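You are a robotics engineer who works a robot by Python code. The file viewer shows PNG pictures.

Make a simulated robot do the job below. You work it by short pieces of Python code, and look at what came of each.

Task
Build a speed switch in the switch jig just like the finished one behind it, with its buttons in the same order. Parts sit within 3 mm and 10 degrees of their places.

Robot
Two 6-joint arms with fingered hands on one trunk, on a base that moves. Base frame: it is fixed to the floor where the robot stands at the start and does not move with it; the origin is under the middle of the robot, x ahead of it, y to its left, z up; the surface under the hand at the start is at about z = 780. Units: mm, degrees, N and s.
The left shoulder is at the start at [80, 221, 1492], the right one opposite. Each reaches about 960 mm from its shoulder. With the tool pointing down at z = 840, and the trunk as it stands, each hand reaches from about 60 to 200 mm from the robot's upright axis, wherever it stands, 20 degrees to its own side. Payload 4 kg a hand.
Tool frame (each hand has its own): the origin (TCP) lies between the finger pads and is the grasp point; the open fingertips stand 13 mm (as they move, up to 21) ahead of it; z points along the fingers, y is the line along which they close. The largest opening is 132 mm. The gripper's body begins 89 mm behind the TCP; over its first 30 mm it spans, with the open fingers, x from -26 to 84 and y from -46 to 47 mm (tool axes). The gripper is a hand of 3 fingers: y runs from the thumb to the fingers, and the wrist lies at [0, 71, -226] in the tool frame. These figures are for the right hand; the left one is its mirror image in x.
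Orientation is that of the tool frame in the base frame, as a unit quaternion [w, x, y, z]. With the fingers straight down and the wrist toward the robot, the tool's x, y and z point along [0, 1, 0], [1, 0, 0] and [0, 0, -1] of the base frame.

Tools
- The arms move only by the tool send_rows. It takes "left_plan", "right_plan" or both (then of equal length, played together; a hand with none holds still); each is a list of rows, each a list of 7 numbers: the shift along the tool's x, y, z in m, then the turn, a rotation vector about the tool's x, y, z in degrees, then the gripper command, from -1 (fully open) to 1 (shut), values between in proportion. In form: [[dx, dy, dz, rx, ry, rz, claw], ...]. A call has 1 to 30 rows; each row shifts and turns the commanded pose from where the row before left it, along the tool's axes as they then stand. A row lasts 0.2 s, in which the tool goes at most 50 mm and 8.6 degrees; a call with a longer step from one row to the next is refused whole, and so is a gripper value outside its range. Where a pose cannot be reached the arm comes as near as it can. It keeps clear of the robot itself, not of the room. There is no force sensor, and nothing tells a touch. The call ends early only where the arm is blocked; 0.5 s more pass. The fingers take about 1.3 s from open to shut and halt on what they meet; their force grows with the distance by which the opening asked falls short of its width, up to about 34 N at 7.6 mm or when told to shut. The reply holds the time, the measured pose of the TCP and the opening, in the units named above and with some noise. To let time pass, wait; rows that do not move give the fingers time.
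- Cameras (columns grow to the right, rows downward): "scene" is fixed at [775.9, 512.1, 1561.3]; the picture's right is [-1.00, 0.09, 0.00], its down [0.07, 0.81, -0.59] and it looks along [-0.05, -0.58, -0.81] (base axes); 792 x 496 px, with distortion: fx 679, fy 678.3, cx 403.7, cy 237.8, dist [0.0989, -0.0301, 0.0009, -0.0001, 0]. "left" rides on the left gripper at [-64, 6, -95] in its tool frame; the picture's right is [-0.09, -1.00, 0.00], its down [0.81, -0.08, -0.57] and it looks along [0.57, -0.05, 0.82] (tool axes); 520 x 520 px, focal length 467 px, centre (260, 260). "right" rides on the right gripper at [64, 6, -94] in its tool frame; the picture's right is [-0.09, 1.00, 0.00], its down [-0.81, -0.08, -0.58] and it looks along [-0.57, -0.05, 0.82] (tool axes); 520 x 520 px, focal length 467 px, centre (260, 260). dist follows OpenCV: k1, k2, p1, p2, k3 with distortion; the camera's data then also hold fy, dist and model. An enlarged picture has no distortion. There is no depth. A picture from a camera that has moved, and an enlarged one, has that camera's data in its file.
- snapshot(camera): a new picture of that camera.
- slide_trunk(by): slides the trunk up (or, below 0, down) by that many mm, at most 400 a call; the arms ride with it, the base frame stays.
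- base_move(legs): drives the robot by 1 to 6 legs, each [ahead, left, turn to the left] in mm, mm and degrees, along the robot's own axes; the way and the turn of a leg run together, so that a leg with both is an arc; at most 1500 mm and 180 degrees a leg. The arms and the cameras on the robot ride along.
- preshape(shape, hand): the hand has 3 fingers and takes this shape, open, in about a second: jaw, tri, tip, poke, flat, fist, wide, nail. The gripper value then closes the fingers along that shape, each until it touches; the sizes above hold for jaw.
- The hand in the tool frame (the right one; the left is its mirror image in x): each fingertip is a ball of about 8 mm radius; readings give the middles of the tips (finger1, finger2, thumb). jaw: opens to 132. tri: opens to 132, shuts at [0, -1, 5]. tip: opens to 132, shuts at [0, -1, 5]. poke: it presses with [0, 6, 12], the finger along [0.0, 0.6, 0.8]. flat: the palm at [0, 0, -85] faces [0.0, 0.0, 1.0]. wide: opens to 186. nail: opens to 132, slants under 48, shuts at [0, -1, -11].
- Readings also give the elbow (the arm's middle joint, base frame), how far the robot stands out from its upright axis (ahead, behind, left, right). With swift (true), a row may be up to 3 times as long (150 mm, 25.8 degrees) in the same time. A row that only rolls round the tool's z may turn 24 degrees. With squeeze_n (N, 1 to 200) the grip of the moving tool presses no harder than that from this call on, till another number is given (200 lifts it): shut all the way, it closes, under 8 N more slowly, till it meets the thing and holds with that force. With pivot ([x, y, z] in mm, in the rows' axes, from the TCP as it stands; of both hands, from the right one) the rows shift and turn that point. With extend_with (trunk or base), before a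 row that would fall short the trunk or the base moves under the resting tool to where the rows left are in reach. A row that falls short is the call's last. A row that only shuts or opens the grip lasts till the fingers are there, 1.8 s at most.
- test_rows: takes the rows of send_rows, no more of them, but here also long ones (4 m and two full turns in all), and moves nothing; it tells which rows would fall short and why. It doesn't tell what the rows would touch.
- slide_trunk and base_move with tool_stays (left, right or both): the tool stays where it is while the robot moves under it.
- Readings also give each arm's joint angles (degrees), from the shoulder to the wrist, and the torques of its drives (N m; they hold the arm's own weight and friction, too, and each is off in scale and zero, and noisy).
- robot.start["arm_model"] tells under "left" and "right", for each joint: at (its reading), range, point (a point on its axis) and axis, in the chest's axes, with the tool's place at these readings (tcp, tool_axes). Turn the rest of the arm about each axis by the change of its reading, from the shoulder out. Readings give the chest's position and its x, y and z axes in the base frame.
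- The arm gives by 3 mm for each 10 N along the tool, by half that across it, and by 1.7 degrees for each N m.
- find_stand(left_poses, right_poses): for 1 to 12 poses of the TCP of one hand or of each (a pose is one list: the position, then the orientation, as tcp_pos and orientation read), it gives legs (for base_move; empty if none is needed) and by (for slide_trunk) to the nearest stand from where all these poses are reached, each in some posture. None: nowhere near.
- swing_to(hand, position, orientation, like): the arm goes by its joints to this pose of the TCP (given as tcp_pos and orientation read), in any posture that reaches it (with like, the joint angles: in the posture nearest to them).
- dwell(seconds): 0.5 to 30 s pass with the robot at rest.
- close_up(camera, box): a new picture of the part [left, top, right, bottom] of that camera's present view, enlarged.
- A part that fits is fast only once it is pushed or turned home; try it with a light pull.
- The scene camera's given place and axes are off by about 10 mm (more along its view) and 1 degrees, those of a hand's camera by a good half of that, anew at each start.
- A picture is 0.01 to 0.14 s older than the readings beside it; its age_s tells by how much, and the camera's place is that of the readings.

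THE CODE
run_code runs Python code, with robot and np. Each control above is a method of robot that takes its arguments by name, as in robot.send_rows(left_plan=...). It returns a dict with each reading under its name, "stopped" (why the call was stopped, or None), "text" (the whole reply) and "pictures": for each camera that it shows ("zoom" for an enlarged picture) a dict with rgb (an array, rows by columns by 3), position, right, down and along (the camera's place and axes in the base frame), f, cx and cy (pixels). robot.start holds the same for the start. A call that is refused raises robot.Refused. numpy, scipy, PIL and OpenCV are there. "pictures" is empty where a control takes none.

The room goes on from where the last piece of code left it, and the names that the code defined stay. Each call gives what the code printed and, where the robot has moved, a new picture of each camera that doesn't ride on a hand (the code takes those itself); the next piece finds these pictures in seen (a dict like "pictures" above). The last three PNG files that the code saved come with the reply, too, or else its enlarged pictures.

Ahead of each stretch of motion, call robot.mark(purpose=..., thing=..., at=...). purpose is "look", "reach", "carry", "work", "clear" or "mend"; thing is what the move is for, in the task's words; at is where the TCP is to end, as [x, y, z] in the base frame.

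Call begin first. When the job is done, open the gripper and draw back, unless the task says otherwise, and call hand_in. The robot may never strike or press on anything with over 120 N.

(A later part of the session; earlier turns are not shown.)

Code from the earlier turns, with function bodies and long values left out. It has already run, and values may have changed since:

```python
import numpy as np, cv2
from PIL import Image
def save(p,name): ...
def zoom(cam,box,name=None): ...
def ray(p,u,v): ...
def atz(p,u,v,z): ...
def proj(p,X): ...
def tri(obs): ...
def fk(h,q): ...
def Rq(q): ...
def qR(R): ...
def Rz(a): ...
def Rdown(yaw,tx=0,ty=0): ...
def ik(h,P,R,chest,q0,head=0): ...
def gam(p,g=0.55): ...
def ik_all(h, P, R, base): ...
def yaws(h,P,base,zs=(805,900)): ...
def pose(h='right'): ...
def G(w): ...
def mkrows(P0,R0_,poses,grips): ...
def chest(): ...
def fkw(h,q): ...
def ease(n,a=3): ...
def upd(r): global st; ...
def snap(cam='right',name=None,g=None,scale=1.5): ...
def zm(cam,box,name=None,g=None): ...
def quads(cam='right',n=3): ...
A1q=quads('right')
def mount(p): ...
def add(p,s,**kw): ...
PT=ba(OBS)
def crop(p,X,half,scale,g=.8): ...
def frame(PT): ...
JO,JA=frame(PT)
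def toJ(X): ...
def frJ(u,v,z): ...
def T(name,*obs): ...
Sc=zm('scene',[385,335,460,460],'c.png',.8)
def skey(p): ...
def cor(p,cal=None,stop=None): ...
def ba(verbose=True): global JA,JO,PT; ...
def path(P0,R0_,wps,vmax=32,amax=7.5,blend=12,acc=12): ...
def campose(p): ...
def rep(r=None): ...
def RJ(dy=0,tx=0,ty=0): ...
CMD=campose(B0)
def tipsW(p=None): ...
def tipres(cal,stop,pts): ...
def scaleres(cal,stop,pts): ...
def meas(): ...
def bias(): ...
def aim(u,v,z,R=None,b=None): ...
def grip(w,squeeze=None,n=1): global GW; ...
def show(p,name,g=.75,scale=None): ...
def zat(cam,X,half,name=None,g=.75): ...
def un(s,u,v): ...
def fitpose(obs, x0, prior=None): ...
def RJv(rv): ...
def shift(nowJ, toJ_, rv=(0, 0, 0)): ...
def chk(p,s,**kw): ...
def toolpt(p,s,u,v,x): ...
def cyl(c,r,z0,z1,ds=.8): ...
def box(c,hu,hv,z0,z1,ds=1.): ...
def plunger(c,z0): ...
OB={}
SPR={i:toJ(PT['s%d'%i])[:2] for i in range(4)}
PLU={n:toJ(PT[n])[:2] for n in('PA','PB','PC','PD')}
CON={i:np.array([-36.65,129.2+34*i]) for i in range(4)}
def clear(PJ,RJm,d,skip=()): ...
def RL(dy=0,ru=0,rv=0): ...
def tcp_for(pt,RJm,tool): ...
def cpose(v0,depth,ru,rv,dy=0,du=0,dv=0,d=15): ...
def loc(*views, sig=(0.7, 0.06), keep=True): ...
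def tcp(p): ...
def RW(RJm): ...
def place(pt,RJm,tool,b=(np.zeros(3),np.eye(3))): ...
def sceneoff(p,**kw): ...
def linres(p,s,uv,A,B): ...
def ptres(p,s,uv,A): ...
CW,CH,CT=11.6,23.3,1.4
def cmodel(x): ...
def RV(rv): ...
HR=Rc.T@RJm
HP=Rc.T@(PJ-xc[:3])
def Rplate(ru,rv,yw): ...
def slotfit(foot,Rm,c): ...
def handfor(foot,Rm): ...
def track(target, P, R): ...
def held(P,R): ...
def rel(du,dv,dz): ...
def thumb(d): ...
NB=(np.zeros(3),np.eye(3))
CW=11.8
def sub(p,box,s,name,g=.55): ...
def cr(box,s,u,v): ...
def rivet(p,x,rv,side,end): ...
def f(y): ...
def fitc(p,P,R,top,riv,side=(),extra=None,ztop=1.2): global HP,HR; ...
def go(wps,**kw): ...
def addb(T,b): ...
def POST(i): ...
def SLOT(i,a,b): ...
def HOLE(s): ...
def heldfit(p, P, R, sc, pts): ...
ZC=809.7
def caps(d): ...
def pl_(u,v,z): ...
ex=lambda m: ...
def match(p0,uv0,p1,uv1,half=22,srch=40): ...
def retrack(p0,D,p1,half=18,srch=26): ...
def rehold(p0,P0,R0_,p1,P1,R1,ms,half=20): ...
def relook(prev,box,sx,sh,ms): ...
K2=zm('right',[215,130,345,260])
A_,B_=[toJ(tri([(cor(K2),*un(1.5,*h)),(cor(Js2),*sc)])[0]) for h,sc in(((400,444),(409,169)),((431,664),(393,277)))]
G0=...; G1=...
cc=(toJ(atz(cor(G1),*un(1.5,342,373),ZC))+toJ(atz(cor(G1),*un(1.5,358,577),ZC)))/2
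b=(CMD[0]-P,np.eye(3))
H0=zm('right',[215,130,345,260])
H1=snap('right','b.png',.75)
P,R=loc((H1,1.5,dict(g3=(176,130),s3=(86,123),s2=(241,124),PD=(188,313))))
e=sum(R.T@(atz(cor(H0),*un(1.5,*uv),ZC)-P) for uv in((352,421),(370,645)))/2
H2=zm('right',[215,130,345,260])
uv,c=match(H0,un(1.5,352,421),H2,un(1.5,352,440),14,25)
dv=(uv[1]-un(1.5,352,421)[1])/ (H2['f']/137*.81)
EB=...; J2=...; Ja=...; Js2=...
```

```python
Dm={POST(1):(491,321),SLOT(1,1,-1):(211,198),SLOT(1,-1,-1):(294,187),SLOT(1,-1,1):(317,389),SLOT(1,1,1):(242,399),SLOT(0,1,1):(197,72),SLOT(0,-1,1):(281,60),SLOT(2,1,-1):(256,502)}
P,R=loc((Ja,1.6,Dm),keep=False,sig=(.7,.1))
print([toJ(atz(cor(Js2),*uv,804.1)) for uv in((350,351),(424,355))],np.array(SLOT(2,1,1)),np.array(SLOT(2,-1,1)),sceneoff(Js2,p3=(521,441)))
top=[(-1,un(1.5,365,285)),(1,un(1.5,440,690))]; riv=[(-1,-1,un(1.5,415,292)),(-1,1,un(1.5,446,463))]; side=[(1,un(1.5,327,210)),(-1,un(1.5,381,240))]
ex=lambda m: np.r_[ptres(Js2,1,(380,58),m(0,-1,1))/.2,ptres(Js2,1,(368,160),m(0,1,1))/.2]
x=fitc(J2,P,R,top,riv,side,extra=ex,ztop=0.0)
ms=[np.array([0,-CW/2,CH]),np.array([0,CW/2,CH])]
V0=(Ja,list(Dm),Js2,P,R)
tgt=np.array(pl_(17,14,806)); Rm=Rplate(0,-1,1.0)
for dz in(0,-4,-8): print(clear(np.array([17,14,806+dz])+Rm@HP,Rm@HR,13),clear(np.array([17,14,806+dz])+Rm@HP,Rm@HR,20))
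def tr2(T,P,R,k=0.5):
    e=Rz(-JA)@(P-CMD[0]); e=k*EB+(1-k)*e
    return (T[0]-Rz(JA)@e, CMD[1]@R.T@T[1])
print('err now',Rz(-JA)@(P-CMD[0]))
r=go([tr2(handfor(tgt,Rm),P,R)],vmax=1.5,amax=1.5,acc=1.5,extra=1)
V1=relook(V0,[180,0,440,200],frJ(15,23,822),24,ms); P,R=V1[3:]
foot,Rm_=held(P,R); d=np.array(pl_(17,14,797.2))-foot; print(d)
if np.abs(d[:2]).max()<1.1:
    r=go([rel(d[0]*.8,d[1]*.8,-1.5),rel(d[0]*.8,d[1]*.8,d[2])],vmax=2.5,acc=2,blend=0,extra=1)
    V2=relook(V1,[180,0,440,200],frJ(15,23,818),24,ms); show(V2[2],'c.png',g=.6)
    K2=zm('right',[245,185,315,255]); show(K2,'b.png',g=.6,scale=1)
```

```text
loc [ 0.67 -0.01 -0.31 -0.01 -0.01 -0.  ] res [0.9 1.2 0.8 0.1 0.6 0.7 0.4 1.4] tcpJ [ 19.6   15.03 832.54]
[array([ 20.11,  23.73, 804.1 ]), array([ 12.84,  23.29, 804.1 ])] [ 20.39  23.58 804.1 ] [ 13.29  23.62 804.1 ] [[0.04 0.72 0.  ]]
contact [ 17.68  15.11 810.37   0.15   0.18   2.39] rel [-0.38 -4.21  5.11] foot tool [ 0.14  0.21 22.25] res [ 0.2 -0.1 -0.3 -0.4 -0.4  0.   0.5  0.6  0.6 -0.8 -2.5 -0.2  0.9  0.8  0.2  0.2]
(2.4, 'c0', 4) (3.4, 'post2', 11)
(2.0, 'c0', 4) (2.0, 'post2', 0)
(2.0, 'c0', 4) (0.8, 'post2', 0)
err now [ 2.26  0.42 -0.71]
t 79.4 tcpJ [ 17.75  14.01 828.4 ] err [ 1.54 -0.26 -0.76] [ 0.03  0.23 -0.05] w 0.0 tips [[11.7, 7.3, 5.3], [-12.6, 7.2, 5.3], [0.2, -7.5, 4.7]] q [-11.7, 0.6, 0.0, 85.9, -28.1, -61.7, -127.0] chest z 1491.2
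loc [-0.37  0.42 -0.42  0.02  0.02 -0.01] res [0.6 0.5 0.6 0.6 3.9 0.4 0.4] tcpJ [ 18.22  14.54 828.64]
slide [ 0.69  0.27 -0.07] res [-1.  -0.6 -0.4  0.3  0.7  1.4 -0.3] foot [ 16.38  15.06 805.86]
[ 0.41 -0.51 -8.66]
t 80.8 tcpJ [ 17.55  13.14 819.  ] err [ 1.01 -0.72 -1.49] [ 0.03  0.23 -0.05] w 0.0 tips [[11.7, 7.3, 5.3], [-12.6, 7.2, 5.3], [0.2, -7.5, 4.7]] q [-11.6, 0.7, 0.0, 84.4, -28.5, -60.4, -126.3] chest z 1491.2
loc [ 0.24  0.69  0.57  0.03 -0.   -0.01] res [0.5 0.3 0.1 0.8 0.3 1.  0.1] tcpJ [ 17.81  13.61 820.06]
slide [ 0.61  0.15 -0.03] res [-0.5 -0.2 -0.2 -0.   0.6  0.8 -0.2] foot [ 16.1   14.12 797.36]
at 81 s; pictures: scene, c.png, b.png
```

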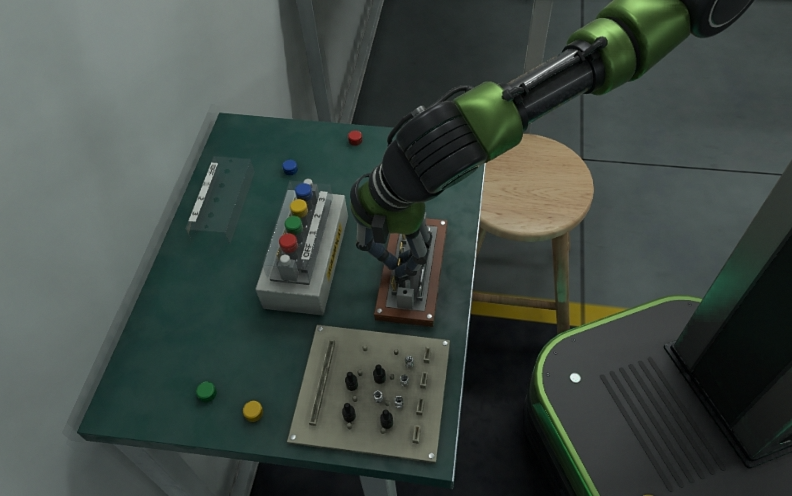

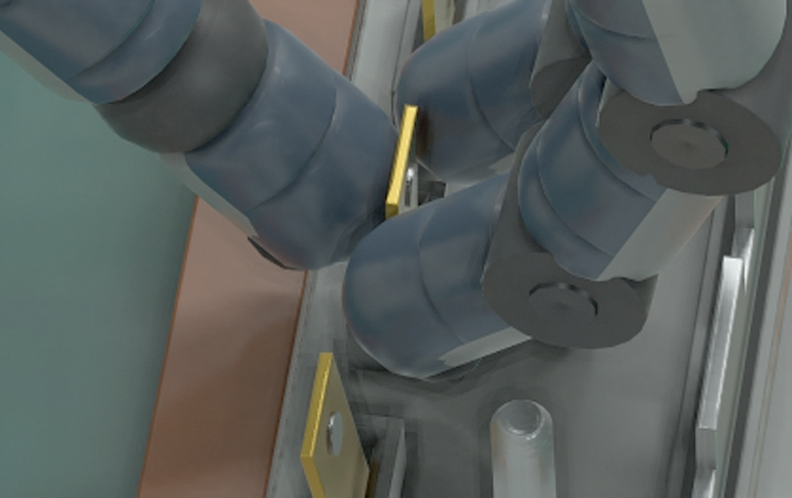

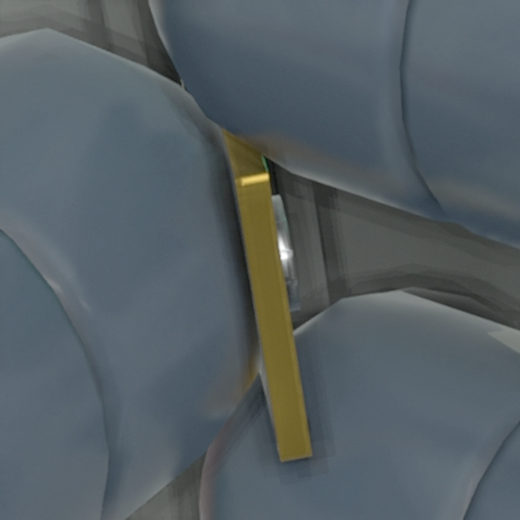

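```python
robot.mark(purpose='clear',thing='fourth contact',at=[float(x) for x in CMD[0]+[0,0,30]])
r=go([rel(.3,0,0)],w=4.5,wspan=(.2,1),vmax=.3,acc=2,blend=0,extra=2)
K2=zm('right',[215,130,345,260]); show(K2,'b.png',g=.6,scale=1)
OB['c3']=box((17,14),1.5,6,804,820.3); OB['c2']=box((16.5,-14),1.3,6,804,820.3); OB['c0']=box((19,42.5),1.5,6,804,820.3); OB['c1']=box((19,-42),1.5,6,804,820.3)
for i in range(4): OB['ts%d'%i]=box(CON[i],3.6,9,786,793.4)
OB['trayslot']=box((87,180),4,55,786,793.4)
def clear(PJ,RJm,d,skip=(),floor=None):
    best=(99,None,None); C=[(PJ+RJm@a,PJ+RJm@b,r) for a,b,r in caps(d)]
    A=np.array([c[0] for c in C]); B=np.array([c[1] for c in C]); rr_=np.array([c[2] for c in C]); AB=B-A; L2=(AB**2).sum(1)
    zl=(np.minimum(A[:,2],B[:,2])-rr_)
    if floor is not None: best=(round(float(zl.min()-floor),1),'floor',int(zl.argmin()))
    for n,X in OB.items():
        if n in skip: continue
        X=X[(np.abs(X[:,0]-PJ[0])<65)&(np.abs(X[:,1]-PJ[1])<65)&(X[:,2]>zl.min()-6)]
        if not len(X): continue
        X=X[::max(1,len(X)//500)]
        W=X[:,None,:]-A[None]; t=np.clip((W*AB).sum(2)/L2,0,1); dd=np.sqrt(((W-t[...,None]*AB)**2).sum(2)).min(0)-rr_
        k=dd.argmin()
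        if dd[k]<best[0]: best=(round(float(dd[k]),1),n,int(k))
    return best
def best_spring(i,gone):
    out=[]
    for dy in range(-70,50,10):
        R_=RL(dy); P_=tcp_for([*SPR[i],797],R_,(0,3.6,4.6)); out.append((min(clear(P_,R_,25,skip=gone+('s%d'%i,))[:2],clear(P_,R_,17,skip=gone+('s%d'%i,))[:2]),dy))
    return sorted(out,reverse=True)[:3]
def best_pl(n,gone):
    out=[]
    for dy in range(-70,50,10):
        R_=RL(dy); P_=tcp_for([*PLU[n],799.5],R_,(0,2.6,4.6)); out.append((min(clear(P_,R_,32,skip=gone+(n,))[:2],clear(P_,R_,24,skip=gone+(n,))[:2]),dy))
    return sorted(out,reverse=True)[:3]
for gone in[(),('s0',),('s0','s1'),('s0','PC'),('s0','s1','PC'),('s0','s1','s2','PC'),('s0','s1','PC','PA'),('s0','s1','PC','PD')]:
    print('gone',gone)
    for i in range(4):
        if 's%d'%i not in gone: print('   s%d'%i,best_spring(i,gone))
    for n in PLU:
        if n not in gone: print('   '+n,best_pl(n,gone))
```

```text
t 82.3 tcpJ [ 18.38  13.96 820.4 ] err [ 1.54  0.1  -0.09] [ 0.03  0.23 -0.05] w 4.5 tips [[12.6, 9.6, 5.7], [-12.0, 10.2, 5.2], [0.3, -11.8, 4.7]] q [-11.7, 0.8, 0.0, 84.1, -28.5, -60.3, -126.2] chest z 1491.2
gone ()
   s0 [((-0.2, 'ts0'), 0), ((-1.5, 'PC'), 20), ((-1.9, 'ts1'), 10)]
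   s1 [((-1.7, 's0'), -70), ((-2.1, 's2'), -40), ((-2.4, 's2'), -60)]
   s2 [((-2.3, 'peg2_3'), 30), ((-2.6, 's3'), -30), ((-2.9, 'peg2_3'), 20)]
   s3 [((-1.5, 'peg2_3'), 0), ((-3.0, 'peg2_3'), 10), ((-3.9, 'peg2_3'), 20)]
   PA [((-1.7, 'peg1_43'), 20), ((-1.8, 'peg2_43'), -40), ((-2.0, 'peg2_43'), -30)]
   PB [((0.1, 'peg3_43'), 10), ((-0.0, 'peg3_43'), -60), ((-0.7, 'peg2_43'), 20)]
   PC [((-1.1, 'peg1_43'), -10), ((-1.2, 's3'), -70), ((-1.2, 'peg1_43'), 0)]
   PD [((0.1, 'peg3_3'), -20), ((-0.3, 'PB'), -10), ((-0.9, 'peg3_3'), -30)]
gone ('s0',)
   s1 [((-0.8, 'ts1'), 30), ((-1.6, 'ts1'), -70), ((-1.7, 'PC'), 20)]
   s2 [((-2.3, 'peg2_3'), 30), ((-2.6, 's3'), -30), ((-2.9, 'peg2_3'), 20)]
   s3 [((-1.5, 'peg2_3'), 0), ((-3.0, 'peg2_3'), 10), ((-3.9, 'peg2_3'), 20)]
   PA [((-1.7, 'peg1_43'), 20), ((-1.8, 'peg2_43'), -40), ((-2.0, 'peg2_43'), -30)]
   PB [((0.1, 'peg3_43'), 10), ((-0.0, 'peg3_43'), -60), ((-0.7, 'peg2_43'), 20)]
   PC [((-1.1, 'peg1_43'), -10), ((-1.2, 's3'), -70), ((-1.2, 'peg1_43'), 0)]
   PD [((0.1, 'peg3_3'), -20), ((-0.3, 'PB'), -10), ((-0.9, 'peg3_3'), -30)]
gone ('s0', 's1')
   s2 [((-2.3, 'peg2_3'), 30), ((-2.6, 's3'), -30), ((-2.9, 'peg2_3'), 20)]
   s3 [((-1.5, 'peg2_3'), 0), ((-3.0, 'peg2_3'), 10), ((-3.9, 'peg2_3'), 20)]
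   PA [((-1.7, 'peg1_43'), 20), ((-1.8, 'peg2_43'), -40), ((-2.0, 'peg2_43'), -30)]
   PB [((0.1, 'peg3_43'), 10), ((-0.0, 'peg3_43'), -60), ((-0.7, 'peg2_43'), 20)]
   PC [((-1.1, 'peg1_43'), -10), ((-1.2, 's3'), -70), ((-1.2, 'peg1_43'), 0)]
   PD [((0.1, 'peg3_3'), -20), ((-0.3, 'PB'), -10), ((-0.9, 'peg3_3'), -30)]
gone ('s0', 'PC')
   s1 [((0.4, 'ts1'), 20), ((-0.8, 'ts1'), 30), ((-1.1, 'peg1_3'), 10)]
   s2 [((-1.7, 'PD'), -40), ((-2.3, 'peg2_3'), 30), ((-2.6, 's3'), -30)]
   s3 [((-1.5, 'peg2_3'), 0), ((-3.0, 'peg2_3'), 10), ((-3.6, 's2'), -60)]
   PA [((-1.3, 'peg1_43'), 0), ((-1.6, 'peg2_43'), -10), ((-1.7, 'peg1_43'), 40)]
   PB [((0.1, 'peg3_43'), 10), ((-0.0, 'peg3_43'), -60), ((-0.7, 'peg2_43'), 20)]
   PD [((0.1, 'peg3_3'), -20), ((-0.3, 'PB'), -10), ((-0.9, 'peg3_3'), -30)]
gone ('s0', 's1', 'PC')
   s2 [((-1.7, 'PD'), -40), ((-2.3, 'peg2_3'), 30), ((-2.6, 's3'), -30)]
   s3 [((-1.5, 'peg2_3'), 0), ((-3.0, 'peg2_3'), 10), ((-3.6, 's2'), -60)]
   PA [((-1.3, 'peg1_43'), 0), ((-1.6, 'peg2_43'), -10), ((-1.7, 'peg1_43'), 40)]
   PB [((0.1, 'peg3_43'), 10), ((-0.0, 'peg3_43'), -60), ((-0.7, 'peg2_43'), 20)]
   PD [((0.1, 'peg3_3'), -20), ((-0.3, 'PB'), -10), ((-0.9, 'peg3_3'), -30)]
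gone ('s0', 's1', 's2', 'PC')
   s3 [((-1.5, 'peg2_3'), 0), ((-3.0, 'peg2_3'), 10), ((-3.5, 'peg2_3'), -60)]
   PA [((-1.3, 'peg1_43'), 0), ((-1.6, 'peg2_43'), -10), ((-1.7, 'peg1_43'), 40)]
   PB [((0.1, 'peg3_43'), 10), ((-0.0, 'peg3_43'), -60), ((-0.7, 'peg2_43'), 20)]
   PD [((2.7, 'peg2_3'), 20), ((1.4, 'peg2_3'), 30), ((1.3, 'PB'), 10)]
gone ('s0', 's1', 'PC', 'PA')
   s2 [((-1.7, 'PD'), -40), ((-2.3, 'peg2_3'), 30), ((-2.6, 's3'), -30)]
   s3 [((-1.5, 'peg2_3'), 0), ((-2.0, 'PD'), -10), ((-3.0, 'peg2_3'), 10)]
   PB [((1.7, 'peg3_43'), -70), ((0.1, 'peg3_43'), 10), ((-0.0, 'peg3_43'), -60)]
   PD [((0.1, 'peg3_3'), -20), ((-0.3, 'PB'), -10), ((-0.9, 'peg3_3'), -30)]
gone ('s0', 's1', 'PC', 'PD')
   s2 [((-0.6, 'peg2_3'), -60), ((-1.0, 'ts2'), -40), ((-1.0, 'ts2'), -50)]
   s3 [((-1.5, 'peg2_3'), 0), ((-3.0, 'peg2_3'), 10), ((-3.4, 's2'), -40)]
   PA [((-1.3, 'peg1_43'), 0), ((-1.6, 'peg2_43'), -10), ((-1.7, 'peg1_43'), 40)]
   PB [((0.1, 'peg3_43'), 10), ((-0.0, 'peg3_43'), -60), ((-0.7, 'peg2_43'), 20)]
at 82 s; pictures: scene, b.png
```

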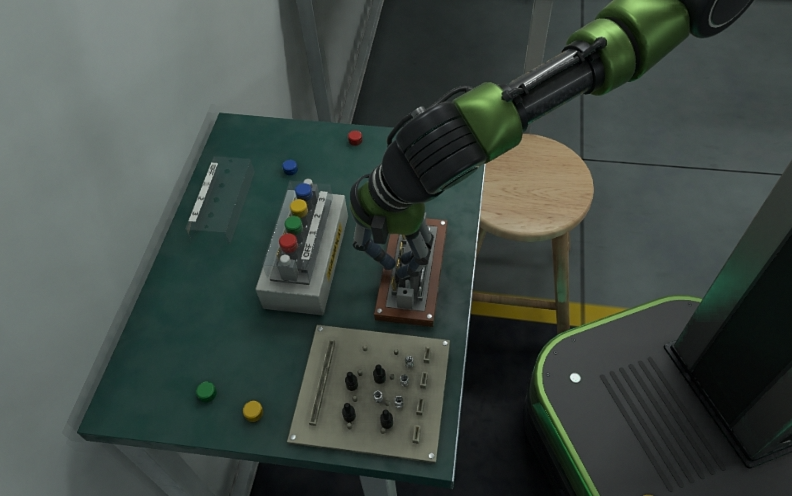

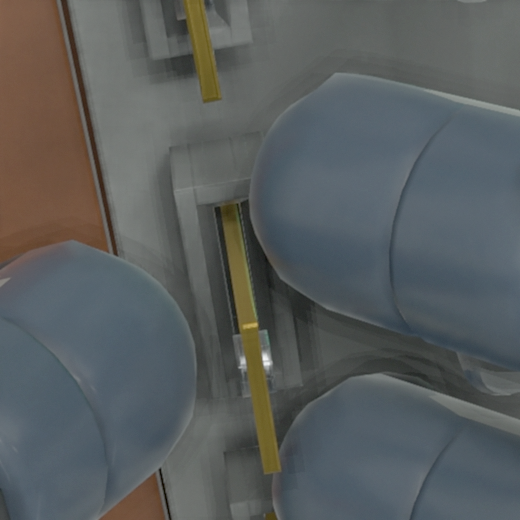

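```python
def onaxis(p,s,uv,c):
    o,d=ray(cor(p),*un(s,*uv)); A=frJ(c[0],c[1],0); t=((A-o)[:2]@d[:2])/(d[:2]@d[:2]); X=o+t*d; return toJ(X)
for n in PLU: PLU[n]=toJ(PT[n])[:2]
for i in(0,2,3): SPR[i]=toJ(PT['s%d'%i])[:2]
cz=crop(A1q[2],frJ(*PLU['PC'],802),22,700); Image.fromarray(cz['rgb']).save('a.png')
def ring(p,c,r,z,col,s=1,im=None):
    a=np.linspace(0,2*np.pi,50); X=np.array([frJ(c[0]+r*np.cos(t),c[1]+r*np.sin(t),z) for t in a]); uv=(proj(cor(p),X)+.5)*s-.5
    for q in uv[::2]: cv2.circle(im,(int(round(q[0])),int(round(q[1]))),1,col,-1)
im=cz['rgb'].copy()
for r_,z in((7,785.5),(7,801.5),(3.75,801.5),(3.75,816.5),(2.3,817.9)): ring(cz,PLU['PC'],r_,z,(255,0,0),im=im)
for z in(785.5,799.2): ring(cz,SPR[3],5,z,(0,255,0),im=im)
ring(cz,(3.2,162.9),2.8,785.5,(0,0,255),im=im);ring(cz,(3.2,162.9),2.8,789.5,(0,0,255),im=im)
Image.fromarray(im).save('a.png')
cz=crop(Sc,frJ(8,175,797),26,700); im=cz['rgb'].copy()
for r_,z in((7,785.5),(7,801.5),(3.75,801.5),(3.75,816.5),(2.3,817.9)): ring(cz,PLU['PC'],r_,z,(255,0,0),im=im)
for z in(785.5,799.2): ring(cz,SPR[3],5,z,(0,255,0),im=im)
ring(cz,(3.2,162.9),2.8,785.5,(0,0,255),im=im);ring(cz,(3.2,162.9),2.8,789.5,(0,0,255),im=im)
Image.fromarray(im).save('b.png')
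```

```text
at 82 s; pictures: a.png, b.png
```

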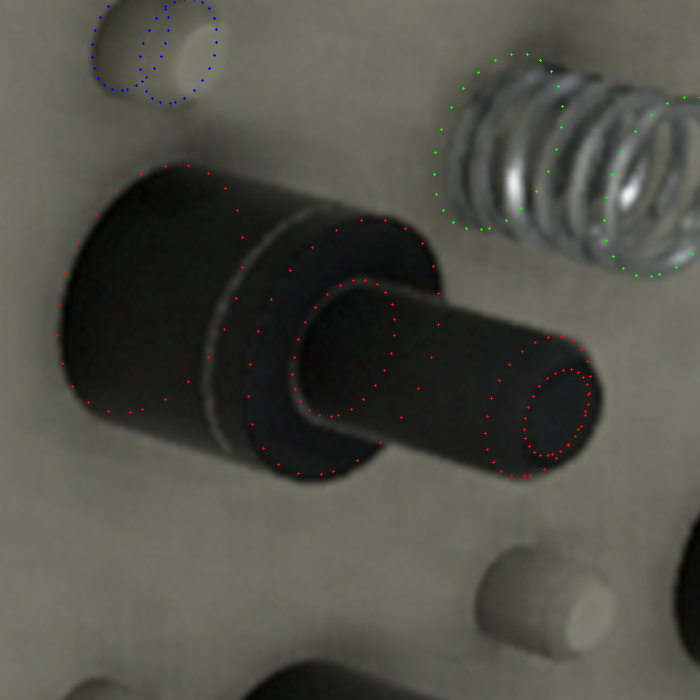

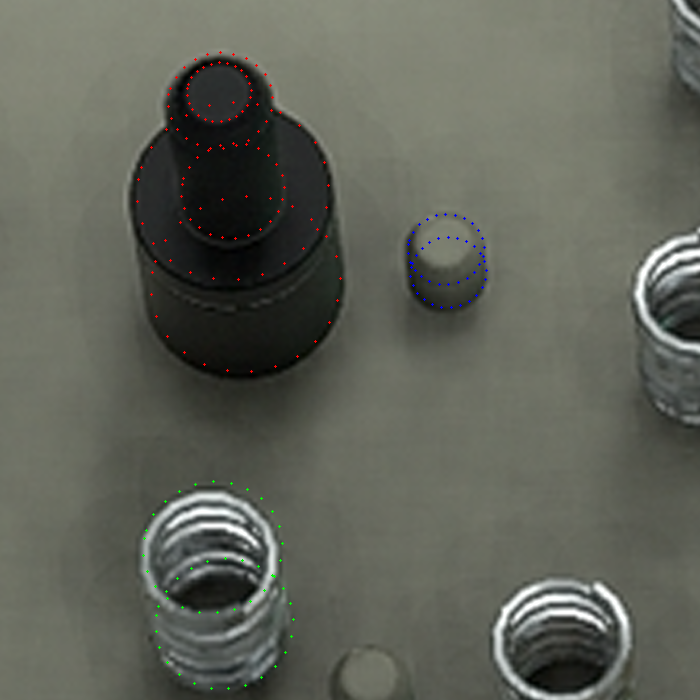

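```python
def plunger(c,z0): return np.vstack([cyl(c,7.2,z0,z0+16),cyl(c,3.9,z0+16,z0+31),cyl(c,2.4,z0+32,z0+32.4)])
for i in range(4):
    for u in(3.25,43): OB['peg%d_%d'%(i,u)]=np.vstack([cyl((u,129.1+33.9*i),2.8,786,789.5),cyl((u,129.1+33.9*i),1.6,790.8,791)])
    OB['s%d'%i]=cyl(SPR[i],5,786,799.3)
for n in PLU: OB[n]=plunger(PLU[n],785.4)
MOV=('s0','s1','s2','s3','PA','PB','PC','PD')
def search(name,c,z,yo,d0,d1,gone,dys=range(-70,50,5),tilts=((0,0),)):
    out=[]
    fixed=tuple(n for n in OB if n not in MOV)
    for dy in dys:
      for tx,ty in tilts:
        R_=RL(dy)@RV([tx,ty,0]); P_=tcp_for([*c,z],R_,(0,yo,4.6)); sk=gone+(name,)
        a=min(clear(P_,R_,d,skip=sk+fixed)[:2] for d in(d0,d1)); b=min(clear(P_,R_,d,skip=MOV)[:2] for d in(d0,d1))
        out.append((round(min(a[0]-1,b[0]),1),dy,(tx,ty),a,b))
    return sorted(out,reverse=True)[:2]
for gone in[(),('s0',),('s0','PC'),('s0','s1','PC'),('s0','s1','PC','PD'),('s0','s1','s2','PC','PD'),('s0','s1','s2','PC','PD','PA')]:
    print('gone',gone)
    for i in range(4):
        if 's%d'%i not in gone: print('   s%d'%i,search('s%d'%i,SPR[i],798.2,3.6,23,17,gone))
    for n in PLU:
        if n not in gone: print('   '+n,search(n,PLU[n],799.8,2.6,30,24,gone))
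```

```text
gone ()
   s0 [(0.5, 0, (0, 0), (1.5, 's1'), (1.4, 'ts1')), (0.4, 5, (0, 0), (2.3, 's1'), (0.4, 'ts1'))]
   s1 [(-1.0, -65, (0, 0), (0.0, 's2'), (-0.8, 'ts1')), (-1.6, -60, (0, 0), (-0.6, 's2'), (-1.4, 'ts1'))]
   s2 [(-1.4, 20, (0, 0), (-0.4, 's3'), (-0.5, 'peg2_3')), (-1.6, 25, (0, 0), (-0.6, 's1'), (-0.1, 'peg2_3'))]
   s3 [(-1.0, 0, (0, 0), (-0.0, 'PA'), (-0.2, 'peg2_3')), (-1.4, 5, (0, 0), (-0.4, 'PC'), (-1.2, 'peg2_3'))]
   PA [(-0.9, -30, (0, 0), (1.2, 'PC'), (-0.9, 'peg2_43')), (-1.0, -40, (0, 0), (0.3, 'PB'), (-1.0, 'peg2_43'))]
   PB [(1.8, 10, (0, 0), (4.9, 'PD'), (1.8, 'peg3_43')), (1.5, 15, (0, 0), (3.9, 'PD'), (1.5, 'peg2_43'))]
   PC [(-0.1, -5, (0, 0), (0.9, 's3'), (0.7, 'peg1_43')), (-0.9, -10, (0, 0), (0.1, 's3'), (0.0, 'peg1_3'))]
   PD [(1.9, -20, (0, 0), (2.9, 's2'), (1.9, 'peg3_3')), (1.3, -25, (0, 0), (4.0, 's2'), (1.3, 'peg3_3'))]
gone ('s0',)
   s1 [(0.3, 30, (0, 0), (2.8, 'PC'), (0.3, 'ts1')), (-0.3, 25, (0, 0), (0.7, 'PC'), (1.7, 'ts1'))]
   s2 [(-1.4, 20, (0, 0), (-0.4, 's3'), (-0.5, 'peg2_3')), (-1.6, 25, (0, 0), (-0.6, 's1'), (-0.1, 'peg2_3'))]
   s3 [(-1.0, 0, (0, 0), (-0.0, 'PA'), (-0.2, 'peg2_3')), (-1.4, 5, (0, 0), (-0.4, 'PC'), (-1.2, 'peg2_3'))]
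   PA [(-0.9, -30, (0, 0), (1.2, 'PC'), (-0.9, 'peg2_43')), (-1.0, -40, (0, 0), (0.3, 'PB'), (-1.0, 'peg2_43'))]
   PB [(1.8, 10, (0, 0), (4.9, 'PD'), (1.8, 'peg3_43')), (1.5, 15, (0, 0), (3.9, 'PD'), (1.5, 'peg2_43'))]
   PC [(-0.1, -5, (0, 0), (0.9, 's3'), (0.7, 'peg1_43')), (-0.9, -10, (0, 0), (0.1, 's3'), (0.0, 'peg1_3'))]
   PD [(1.9, -20, (0, 0), (2.9, 's2'), (1.9, 'peg3_3')), (1.3, -25, (0, 0), (4.0, 's2'), (1.3, 'peg3_3'))]
gone ('s0', 'PC')
   s1 [(2.1, 15, (0, 0), (5.5, 's2'), (2.1, 'peg1_3')), (1.9, 20, (0, 0), (6.4, 's2'), (1.9, 'ts1'))]
   s2 [(-1.4, 20, (0, 0), (-0.4, 's3'), (-0.5, 'peg2_3')), (-1.6, 25, (0, 0), (-0.6, 's1'), (-0.1, 'peg2_3'))]
   s3 [(-1.0, 0, (0, 0), (-0.0, 'PA'), (-0.2, 'peg2_3')), (-1.2, 5, (0, 0), (1.8, 'PD'), (-1.2, 'peg2_3'))]
   PA [(0.3, 0, (0, 0), (6.2, 's3'), (0.3, 'peg1_43')), (-0.2, 45, (0, 0), (8.8, 's3'), (-0.2, 'peg1_43'))]
   PB [(1.8, 10, (0, 0), (4.9, 'PD'), (1.8, 'peg3_43')), (1.5, 15, (0, 0), (3.9, 'PD'), (1.5, 'peg2_43'))]
   PD [(1.9, -20, (0, 0), (2.9, 's2'), (1.9, 'peg3_3')), (1.3, -25, (0, 0), (4.0, 's2'), (1.3, 'peg3_3'))]
gone ('s0', 's1', 'PC')
   s2 [(-0.1, 25, (0, 0), (1.0, 's3'), (-0.1, 'peg2_3')), (-0.4, 30, (0, 0), (0.6, 'PD'), (0.3, 'peg2_3'))]
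   s3 [(-1.0, 0, (0, 0), (-0.0, 'PA'), (-0.2, 'peg2_3')), (-1.2, 5, (0, 0), (1.8, 'PD'), (-1.2, 'peg2_3'))]
   PA [(0.3, 0, (0, 0), (6.2, 's3'), (0.3, 'peg1_43')), (-0.2, 45, (0, 0), (8.8, 's3'), (-0.2, 'peg1_43'))]
   PB [(1.8, 10, (0, 0), (4.9, 'PD'), (1.8, 'peg3_43')), (1.5, 15, (0, 0), (3.9, 'PD'), (1.5, 'peg2_43'))]
   PD [(1.9, -20, (0, 0), (2.9, 's2'), (1.9, 'peg3_3')), (1.3, -25, (0, 0), (4.0, 's2'), (1.3, 'peg3_3'))]
gone ('s0', 's1', 'PC', 'PD')
   s2 [(0.9, -65, (0, 0), (6.8, 's3'), (0.9, 'ts2')), (0.6, 35, (0, 0), (4.0, 's3'), (0.6, 'ts2'))]
   s3 [(-1.0, 0, (0, 0), (-0.0, 'PA'), (-0.2, 'peg2_3')), (-1.2, 5, (0, 0), (2.3, 'PA'), (-1.2, 'peg2_3'))]
   PA [(0.3, 0, (0, 0), (6.2, 's3'), (0.3, 'peg1_43')), (-0.2, 45, (0, 0), (8.8, 's3'), (-0.2, 'peg1_43'))]
   PB [(1.8, 10, (0, 0), (7.5, 's3'), (1.8, 'peg3_43')), (1.5, 15, (0, 0), (7.8, 's3'), (1.5, 'peg2_43'))]
gone ('s0', 's1', 's2', 'PC', 'PD')
   s3 [(-0.5, -45, (0, 0), (2.1, 'PA'), (-0.5, 'peg2_3')), (-1.0, 0, (0, 0), (-0.0, 'PA'), (-0.2, 'peg2_3'))]
   PA [(0.3, 0, (0, 0), (6.2, 's3'), (0.3, 'peg1_43')), (-0.2, 45, (0, 0), (8.8, 's3'), (-0.2, 'peg1_43'))]
   PB [(1.8, 10, (0, 0), (7.5, 's3'), (1.8, 'peg3_43')), (1.5, 15, (0, 0), (7.8, 's3'), (1.5, 'peg2_43'))]
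gone ('s0', 's1', 's2', 'PC', 'PD', 'PA')
   s3 [(4.1, -20, (0, 0), (17.2, 'PB'), (4.1, 'peg2_3')), (3.7, -25, (0, 0), (16.3, 'PB'), (3.7, 'peg2_3'))]
   PB [(2.9, -70, (0, 0), (20.5, 's3'), (2.9, 'peg3_43')), (1.9, -65, (0, 0), (19.3, 's3'), (1.9, 'peg3_43'))]
at 82 s; pictures: none, as the robot has not moved
```

```python
for nm,h,yo,d0,d1 in(('spring',12.8,3.6,17,23),('plunger',14.5,2.6,24,30)):
  for v0,dys in((42,(20,25,30,35)),(-42,(-20,-25,-30,-35)),(14,(-20,0,20))):
    for e in(3,5,7):
        out=[]
        for dy in dys:
            R_=RL(dy); P_=tcp_for([0,v0,821.1-e+h],R_,(0,yo,4.6)); out.append((dy,min(clear(P_,R_,d,skip=('post%d'%((v0+42)//28),))[:2] for d in(d0,d1))))
        print(nm,v0,e,out)
```

```text
spring 42 3 [(20, (-3.0, 'block1')), (25, (-2.4, 'block1')), (30, (-1.7, 'block1')), (35, (-1.3, 'block1'))]
spring 42 5 [(20, (-3.5, 'block1')), (25, (-2.8, 'block1')), (30, (-2.1, 'block1')), (35, (-2.0, 'block1'))]
spring 42 7 [(20, (-3.4, 'block1')), (25, (-2.7, 'block1')), (30, (-2.0, 'block1')), (35, (-2.1, 'block1'))]
spring -42 3 [(-20, (-3.0, 'block-1')), (-25, (-2.4, 'block-1')), (-30, (-1.7, 'block-1')), (-35, (-1.3, 'block-1'))]
spring -42 5 [(-20, (-3.5, 'block-1')), (-25, (-2.8, 'block-1')), (-30, (-2.1, 'block-1')), (-35, (-2.0, 'block-1'))]
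spring -42 7 [(-20, (-3.4, 'block-1')), (-25, (-2.7, 'block-1')), (-30, (-2.0, 'block-1')), (-35, (-2.1, 'block-1'))]
spring 14 3 [(-20, (1.7, 'c3')), (0, (1.7, 'c3')), (20, (1.7, 'c3'))]
spring 14 5 [(-20, (-0.3, 'c3')), (0, (-0.3, 'c3')), (20, (-0.3, 'c3'))]
spring 14 7 [(-20, (-2.0, 'c3')), (0, (-2.0, 'c3')), (20, (-2.0, 'c3'))]
plunger 42 3 [(20, (-0.7, 'block1')), (25, (0.4, 'block1')), (30, (0.8, 'block1')), (35, (-0.3, 'block1'))]
plunger 42 5 [(20, (-1.5, 'block1')), (25, (-0.3, 'block1')), (30, (-0.1, 'block1')), (35, (-1.3, 'block1'))]
plunger 42 7 [(20, (-1.8, 'block1')), (25, (-0.5, 'c0')), (30, (-0.6, 'block1')), (35, (-2.0, 'block1'))]
plunger -42 3 [(-20, (-0.7, 'block-1')), (-25, (0.4, 'block-1')), (-30, (0.8, 'block-1')), (-35, (-0.3, 'block-1'))]
plunger -42 5 [(-20, (-1.5, 'block-1')), (-25, (-0.3, 'block-1')), (-30, (-0.1, 'block-1')), (-35, (-1.3, 'block-1'))]
plunger -42 7 [(-20, (-1.8, 'block-1')), (-25, (-0.5, 'block-1')), (-30, (-0.6, 'block-1')), (-35, (-2.0, 'block-1'))]
plunger 14 3 [(-20, (3.6, 'c3')), (0, (3.6, 'c3')), (20, (3.6, 'c3'))]
plunger 14 5 [(-20, (1.6, 'c3')), (0, (1.6, 'c3')), (20, (1.6, 'c3'))]
plunger 14 7 [(-20, (-0.3, 'c3')), (0, (-0.2, 'c3')), (20, (-0.3, 'c3'))]
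at 82 s; pictures: none, as the robot has not moved
```

```python
for e in(3,4.5):
  for ru in(8,12,16):
    out=[]
    for dy in(0,15,25,35):
        R_=RL(dy,ru,0); P_=tcp_for([0,42,821.1],R_,(0,3.6,4.6+12.8-e)); out.append((dy,min(clear(P_,R_,d,skip=('post3',))[:2] for d in(17,22))))
    print(e,ru,out)
def goal(pt,RJm,tool,e=None):
    e=EB if e is None else e
    return (frJ(*(tcp_for(pt,RJm,tool)-e)),RW(RJm))
ST=(0,3.6,4.6); R_=RL(2)
robot.mark(purpose='reach',thing='first spring',at=[float(x) for x in goal([*SPR[0],798.2],R_,ST,np.zeros(3))[0]])
r=go([rel(0,0,30),goal([SPR[0][0],SPR[0][1]-15,846],R_,ST),goal([*SPR[0],811],R_,ST)],w=8,wspan=(.3,.7),vmax=32,blend=10,extra=2)
G0=snap('right','a.png',.75); print(toJ(campose(G0)[0]))
Sj=zat('scene',frJ(-10,150,800),30,'c.png')
```

```text
3 8 [(0, (-2.7, 'block1')), (15, (-1.7, 'block1')), (25, (-0.7, 'block1')), (35, (0.6, 'block1'))]
3 12 [(0, (-1.6, 'block1')), (15, (-0.7, 'block1')), (25, (0.2, 'block1')), (35, (1.5, 'block1'))]
3 16 [(0, (-0.8, 'block1')), (15, (0.3, 'block1')), (25, (1.2, 'block1')), (35, (2.4, 'block1'))]
4.5 8 [(0, (-3.7, 'block1')), (15, (-2.6, 'block1')), (25, (-1.4, 'block1')), (35, (-0.2, 'block1'))]
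4.5 12 [(0, (-2.8, 'block1')), (15, (-1.7, 'block1')), (25, (-0.6, 'block1')), (35, (0.6, 'block1'))]
4.5 16 [(0, (-1.8, 'block1')), (15, (-0.8, 'block1')), (25, (0.2, 'block1')), (35, (1.5, 'block1'))]
t 84.6 tcpJ [-12.41 143.96 815.9 ] err [ 1.64  1.27 -0.9 ] [-0.18  0.14  0.02] w 7.5 tips [[11.5, 11.7, 4.8], [-11.8, 11.2, 4.6], [-0.3, -12.9, 4.0]] q [-27.8, 11.7, 0.0, 69.4, -36.8, -60.8, -112.8] chest z 1491.2
[-11.05 144.7  814.13]
at 85 s; pictures: scene, a.png, c.png
```

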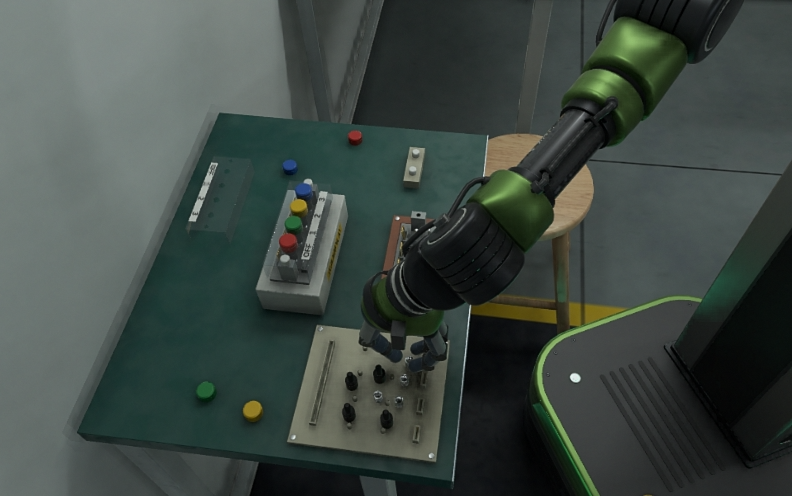

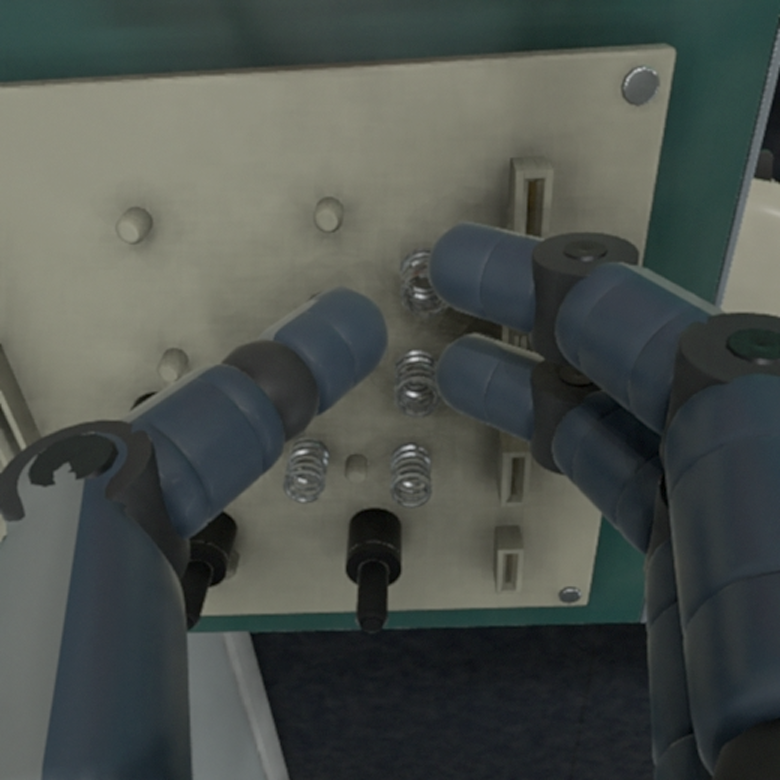

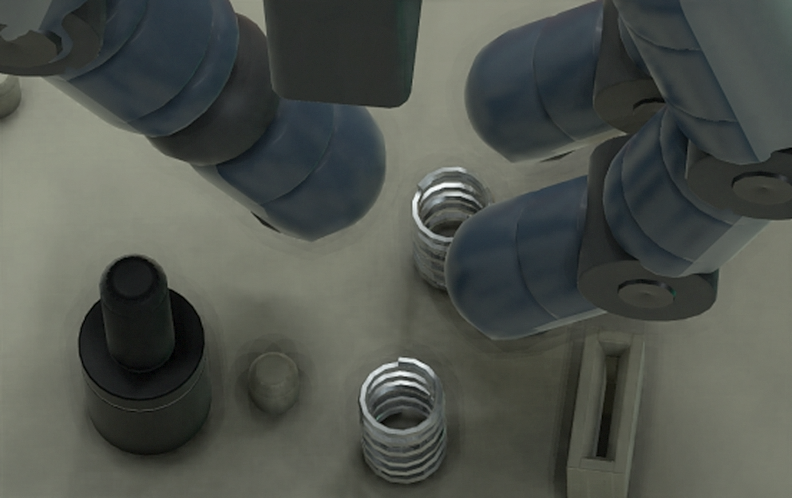

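```python
P,R=loc((G0,1.5,dict(Knr=(640,86),g1=(327,218),g0=(131,231),Knl=(569,595),PD=(372,624),s2=(411,490),s3=(304,486),g3=(355,473))))
print('springs',toJ(atz(cor(Sj),452,202,799.3)),toJ(atz(cor(Sj),402,395,799.3)),toJ(atz(cor(G0),*un(1.5,417,397),799.3)))
SPR[1]=toJ(atz(cor(Sj),402,395,799.3))[:2]; OB['s1']=cyl(SPR[1],5,786,799.3)
def errb(P,k=.5):
    e=Rz(-JA)@(P-CMD[0]); print('err',e); return k*EB+(1-k)*e
e=errb(P)
r=go([goal([*SPR[0],805],R_,ST,e),goal([*SPR[0],798.2],R_,ST,e)],vmax=4,acc=3,blend=2,extra=1)
H1=snap('right','a.png',.75); print(toJ(campose(H1)[0]),tcp_for([*SPR[0],798.2],R_,ST))
H0=zm('right',[215,130,345,260]); show(H0,'b.png')
Sj=zat('scene',frJ(-13,145,800),24,'c.png')
```

```text
loc [-1.65 -0.12  0.55  0.01  0.02  0.  ] res [1.  1.2 0.2 1.1 1.9 0.3 0.8 1.2] tcpJ [-12.65 144.2  814.69]
springs [-15.68 142.63 799.3 ] [-13.34 167.94 799.3 ] [-13.25 167.49 799.3 ]
err [ 1.4   1.5  -2.11]
t 85.8 tcpJ [-12.84 141.49 803.6 ] err [ 1.01 -0.45 -0.86] [-0.09  0.07  0.02] w 7.5 tips [[11.5, 11.7, 4.8], [-11.8, 11.2, 4.6], [-0.3, -12.9, 4.0]] q [-27.7, 11.9, 0.0, 67.1, -37.6, -59.1, -111.3] chest z 1491.8
[-13.6  141.68 803.06] [-12.25 142.7  802.8 ]
at 86 s; pictures: scene, a.png, b.png, c.png
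```

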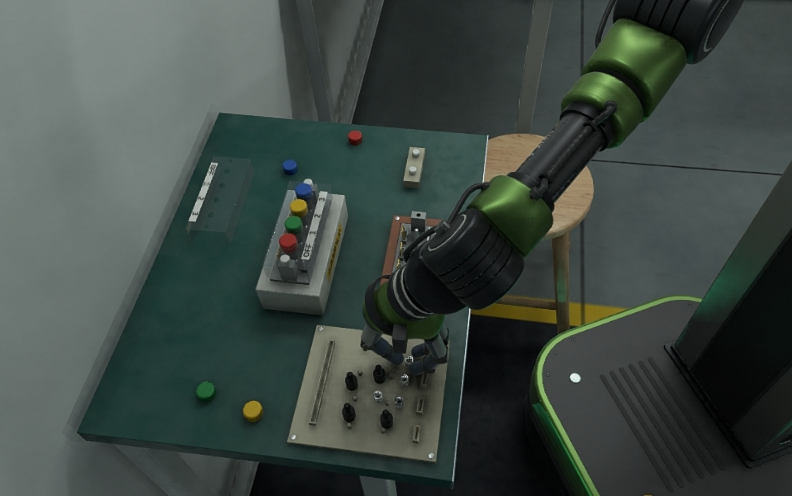

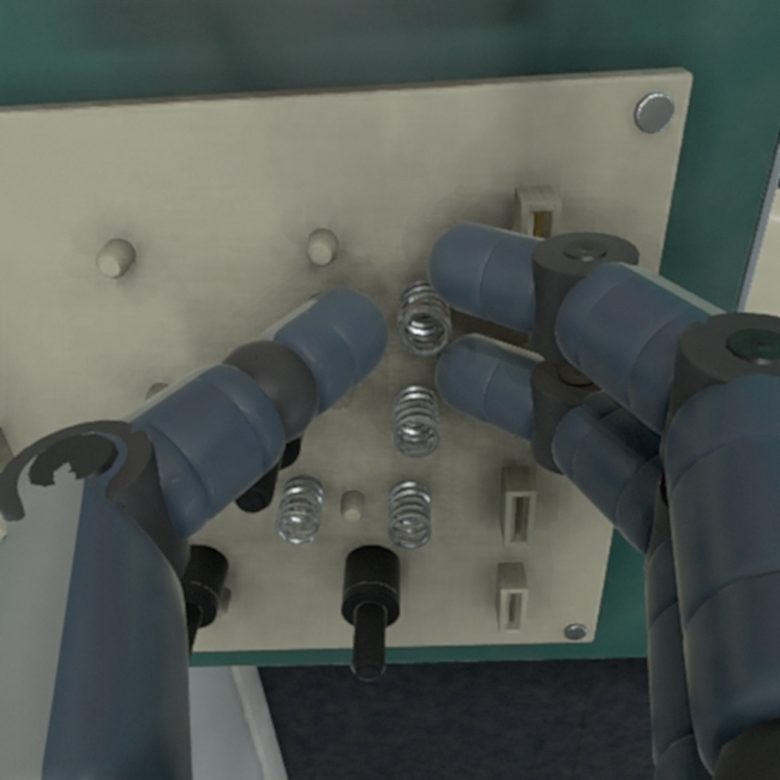

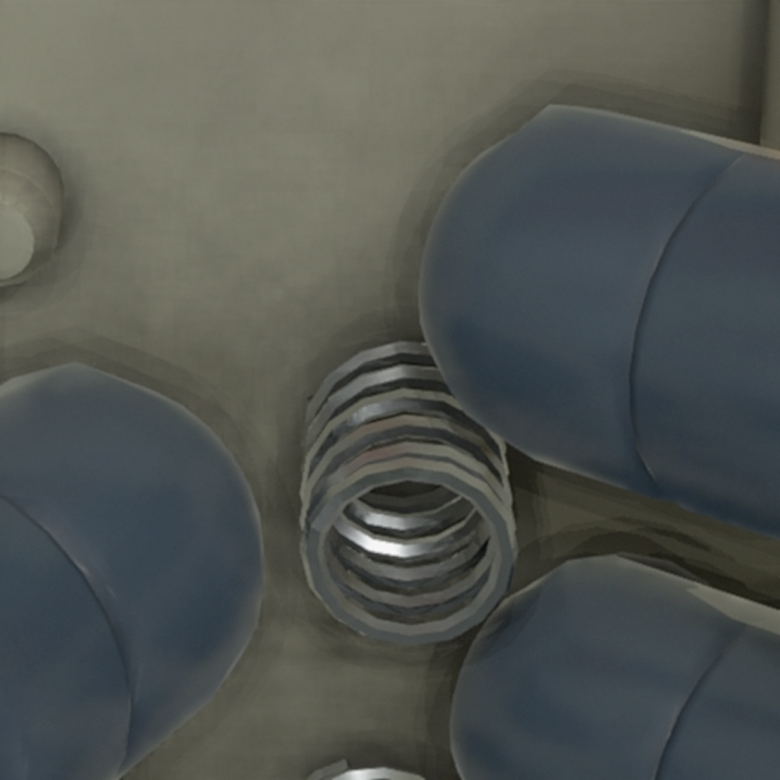

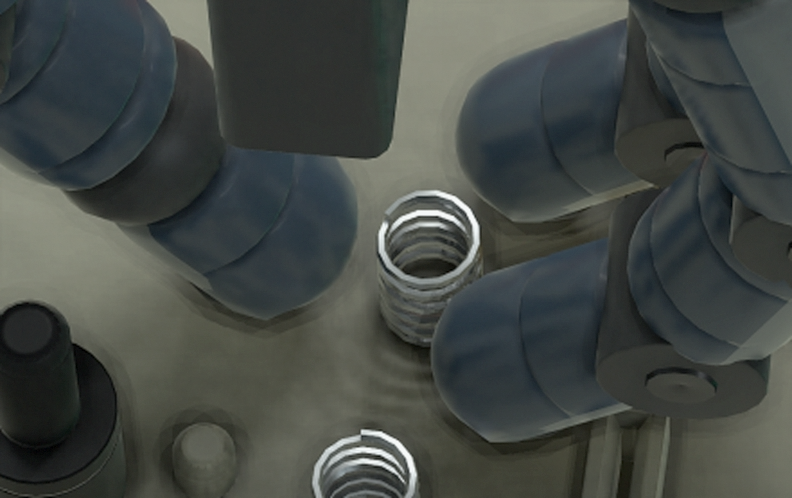

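```python
P,R=loc((H1,1.5,dict(Knr=(654,112),g1=(319,250),g0=(111,264),Knl=(575,632),PD=(369,671),s2=(410,530),s3=(297,524),g3=(351,513))))
X,er=tri([(cor(H0),*un(1.5,411,557)),(cor(Sj),429,236)]); t=R.T@(X-P); print(toJ(X),er,t)
d=Rz(-JA)@R@np.array([t[0]*.85,(t[1]-3.6)*.85,(t[2]-3.2)*.85]); print(d)
r=go([rel(*d)],vmax=1,acc=1,quiet=True)
r=grip(0,squeeze=2)
H2=zm('right',[215,130,345,260]); show(H2,'a.png',scale=1)
robot.mark(purpose='carry',thing='first spring',at=[float(x) for x in goal([0,42,829],RL(30,12),ST)[0]])
r=go([rel(0,0,16)],vmax=7,acc=4)
H3=zm('right',[215,130,345,260]); show(H3,'b.png')
Sj=zat('scene',frJ(-13,145,812),24,'c.png')
```

```text
loc [ 0.42  0.52  0.06  0.   -0.01  0.01] res [1.3 1.8 0.4 0.2 1.7 0.5 1.3 0.6] tcpJ [-13.31 142.29 803.13]
[-15.94 142.91 799.48] [0.05, 0.05] [-0.72  2.6   3.65]
[ 0.83  0.64 -0.39]
t 87.5 tcpJ [-11.94 142.02 802.2 ] err [ 1.08 -0.56 -1.87] [-0.02  0.16  0.02] w 0.1 tips [[11.5, 7.1, 4.5], [-12.0, 9.2, 5.8], [0.1, -7.8, 3.8]] q [-27.6, 12.1, 0.0, 66.6, -37.6, -58.8, -111.3] chest z 1491.8
t 88.8 tcpJ [-12.43 141.08 819.7 ] err [ 0.59 -1.5  -0.37] [-0.09  0.07  0.02] w 0.1 tips [[11.5, 7.1, 4.5], [-12.0, 9.2, 5.8], [0.1, -7.8, 3.8]] q [-27.5, 11.2, 0.0, 70.7, -36.5, -61.3, -113.6] chest z 1491.8
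at 89 s; pictures: scene, a.png, b.png, c.png
```

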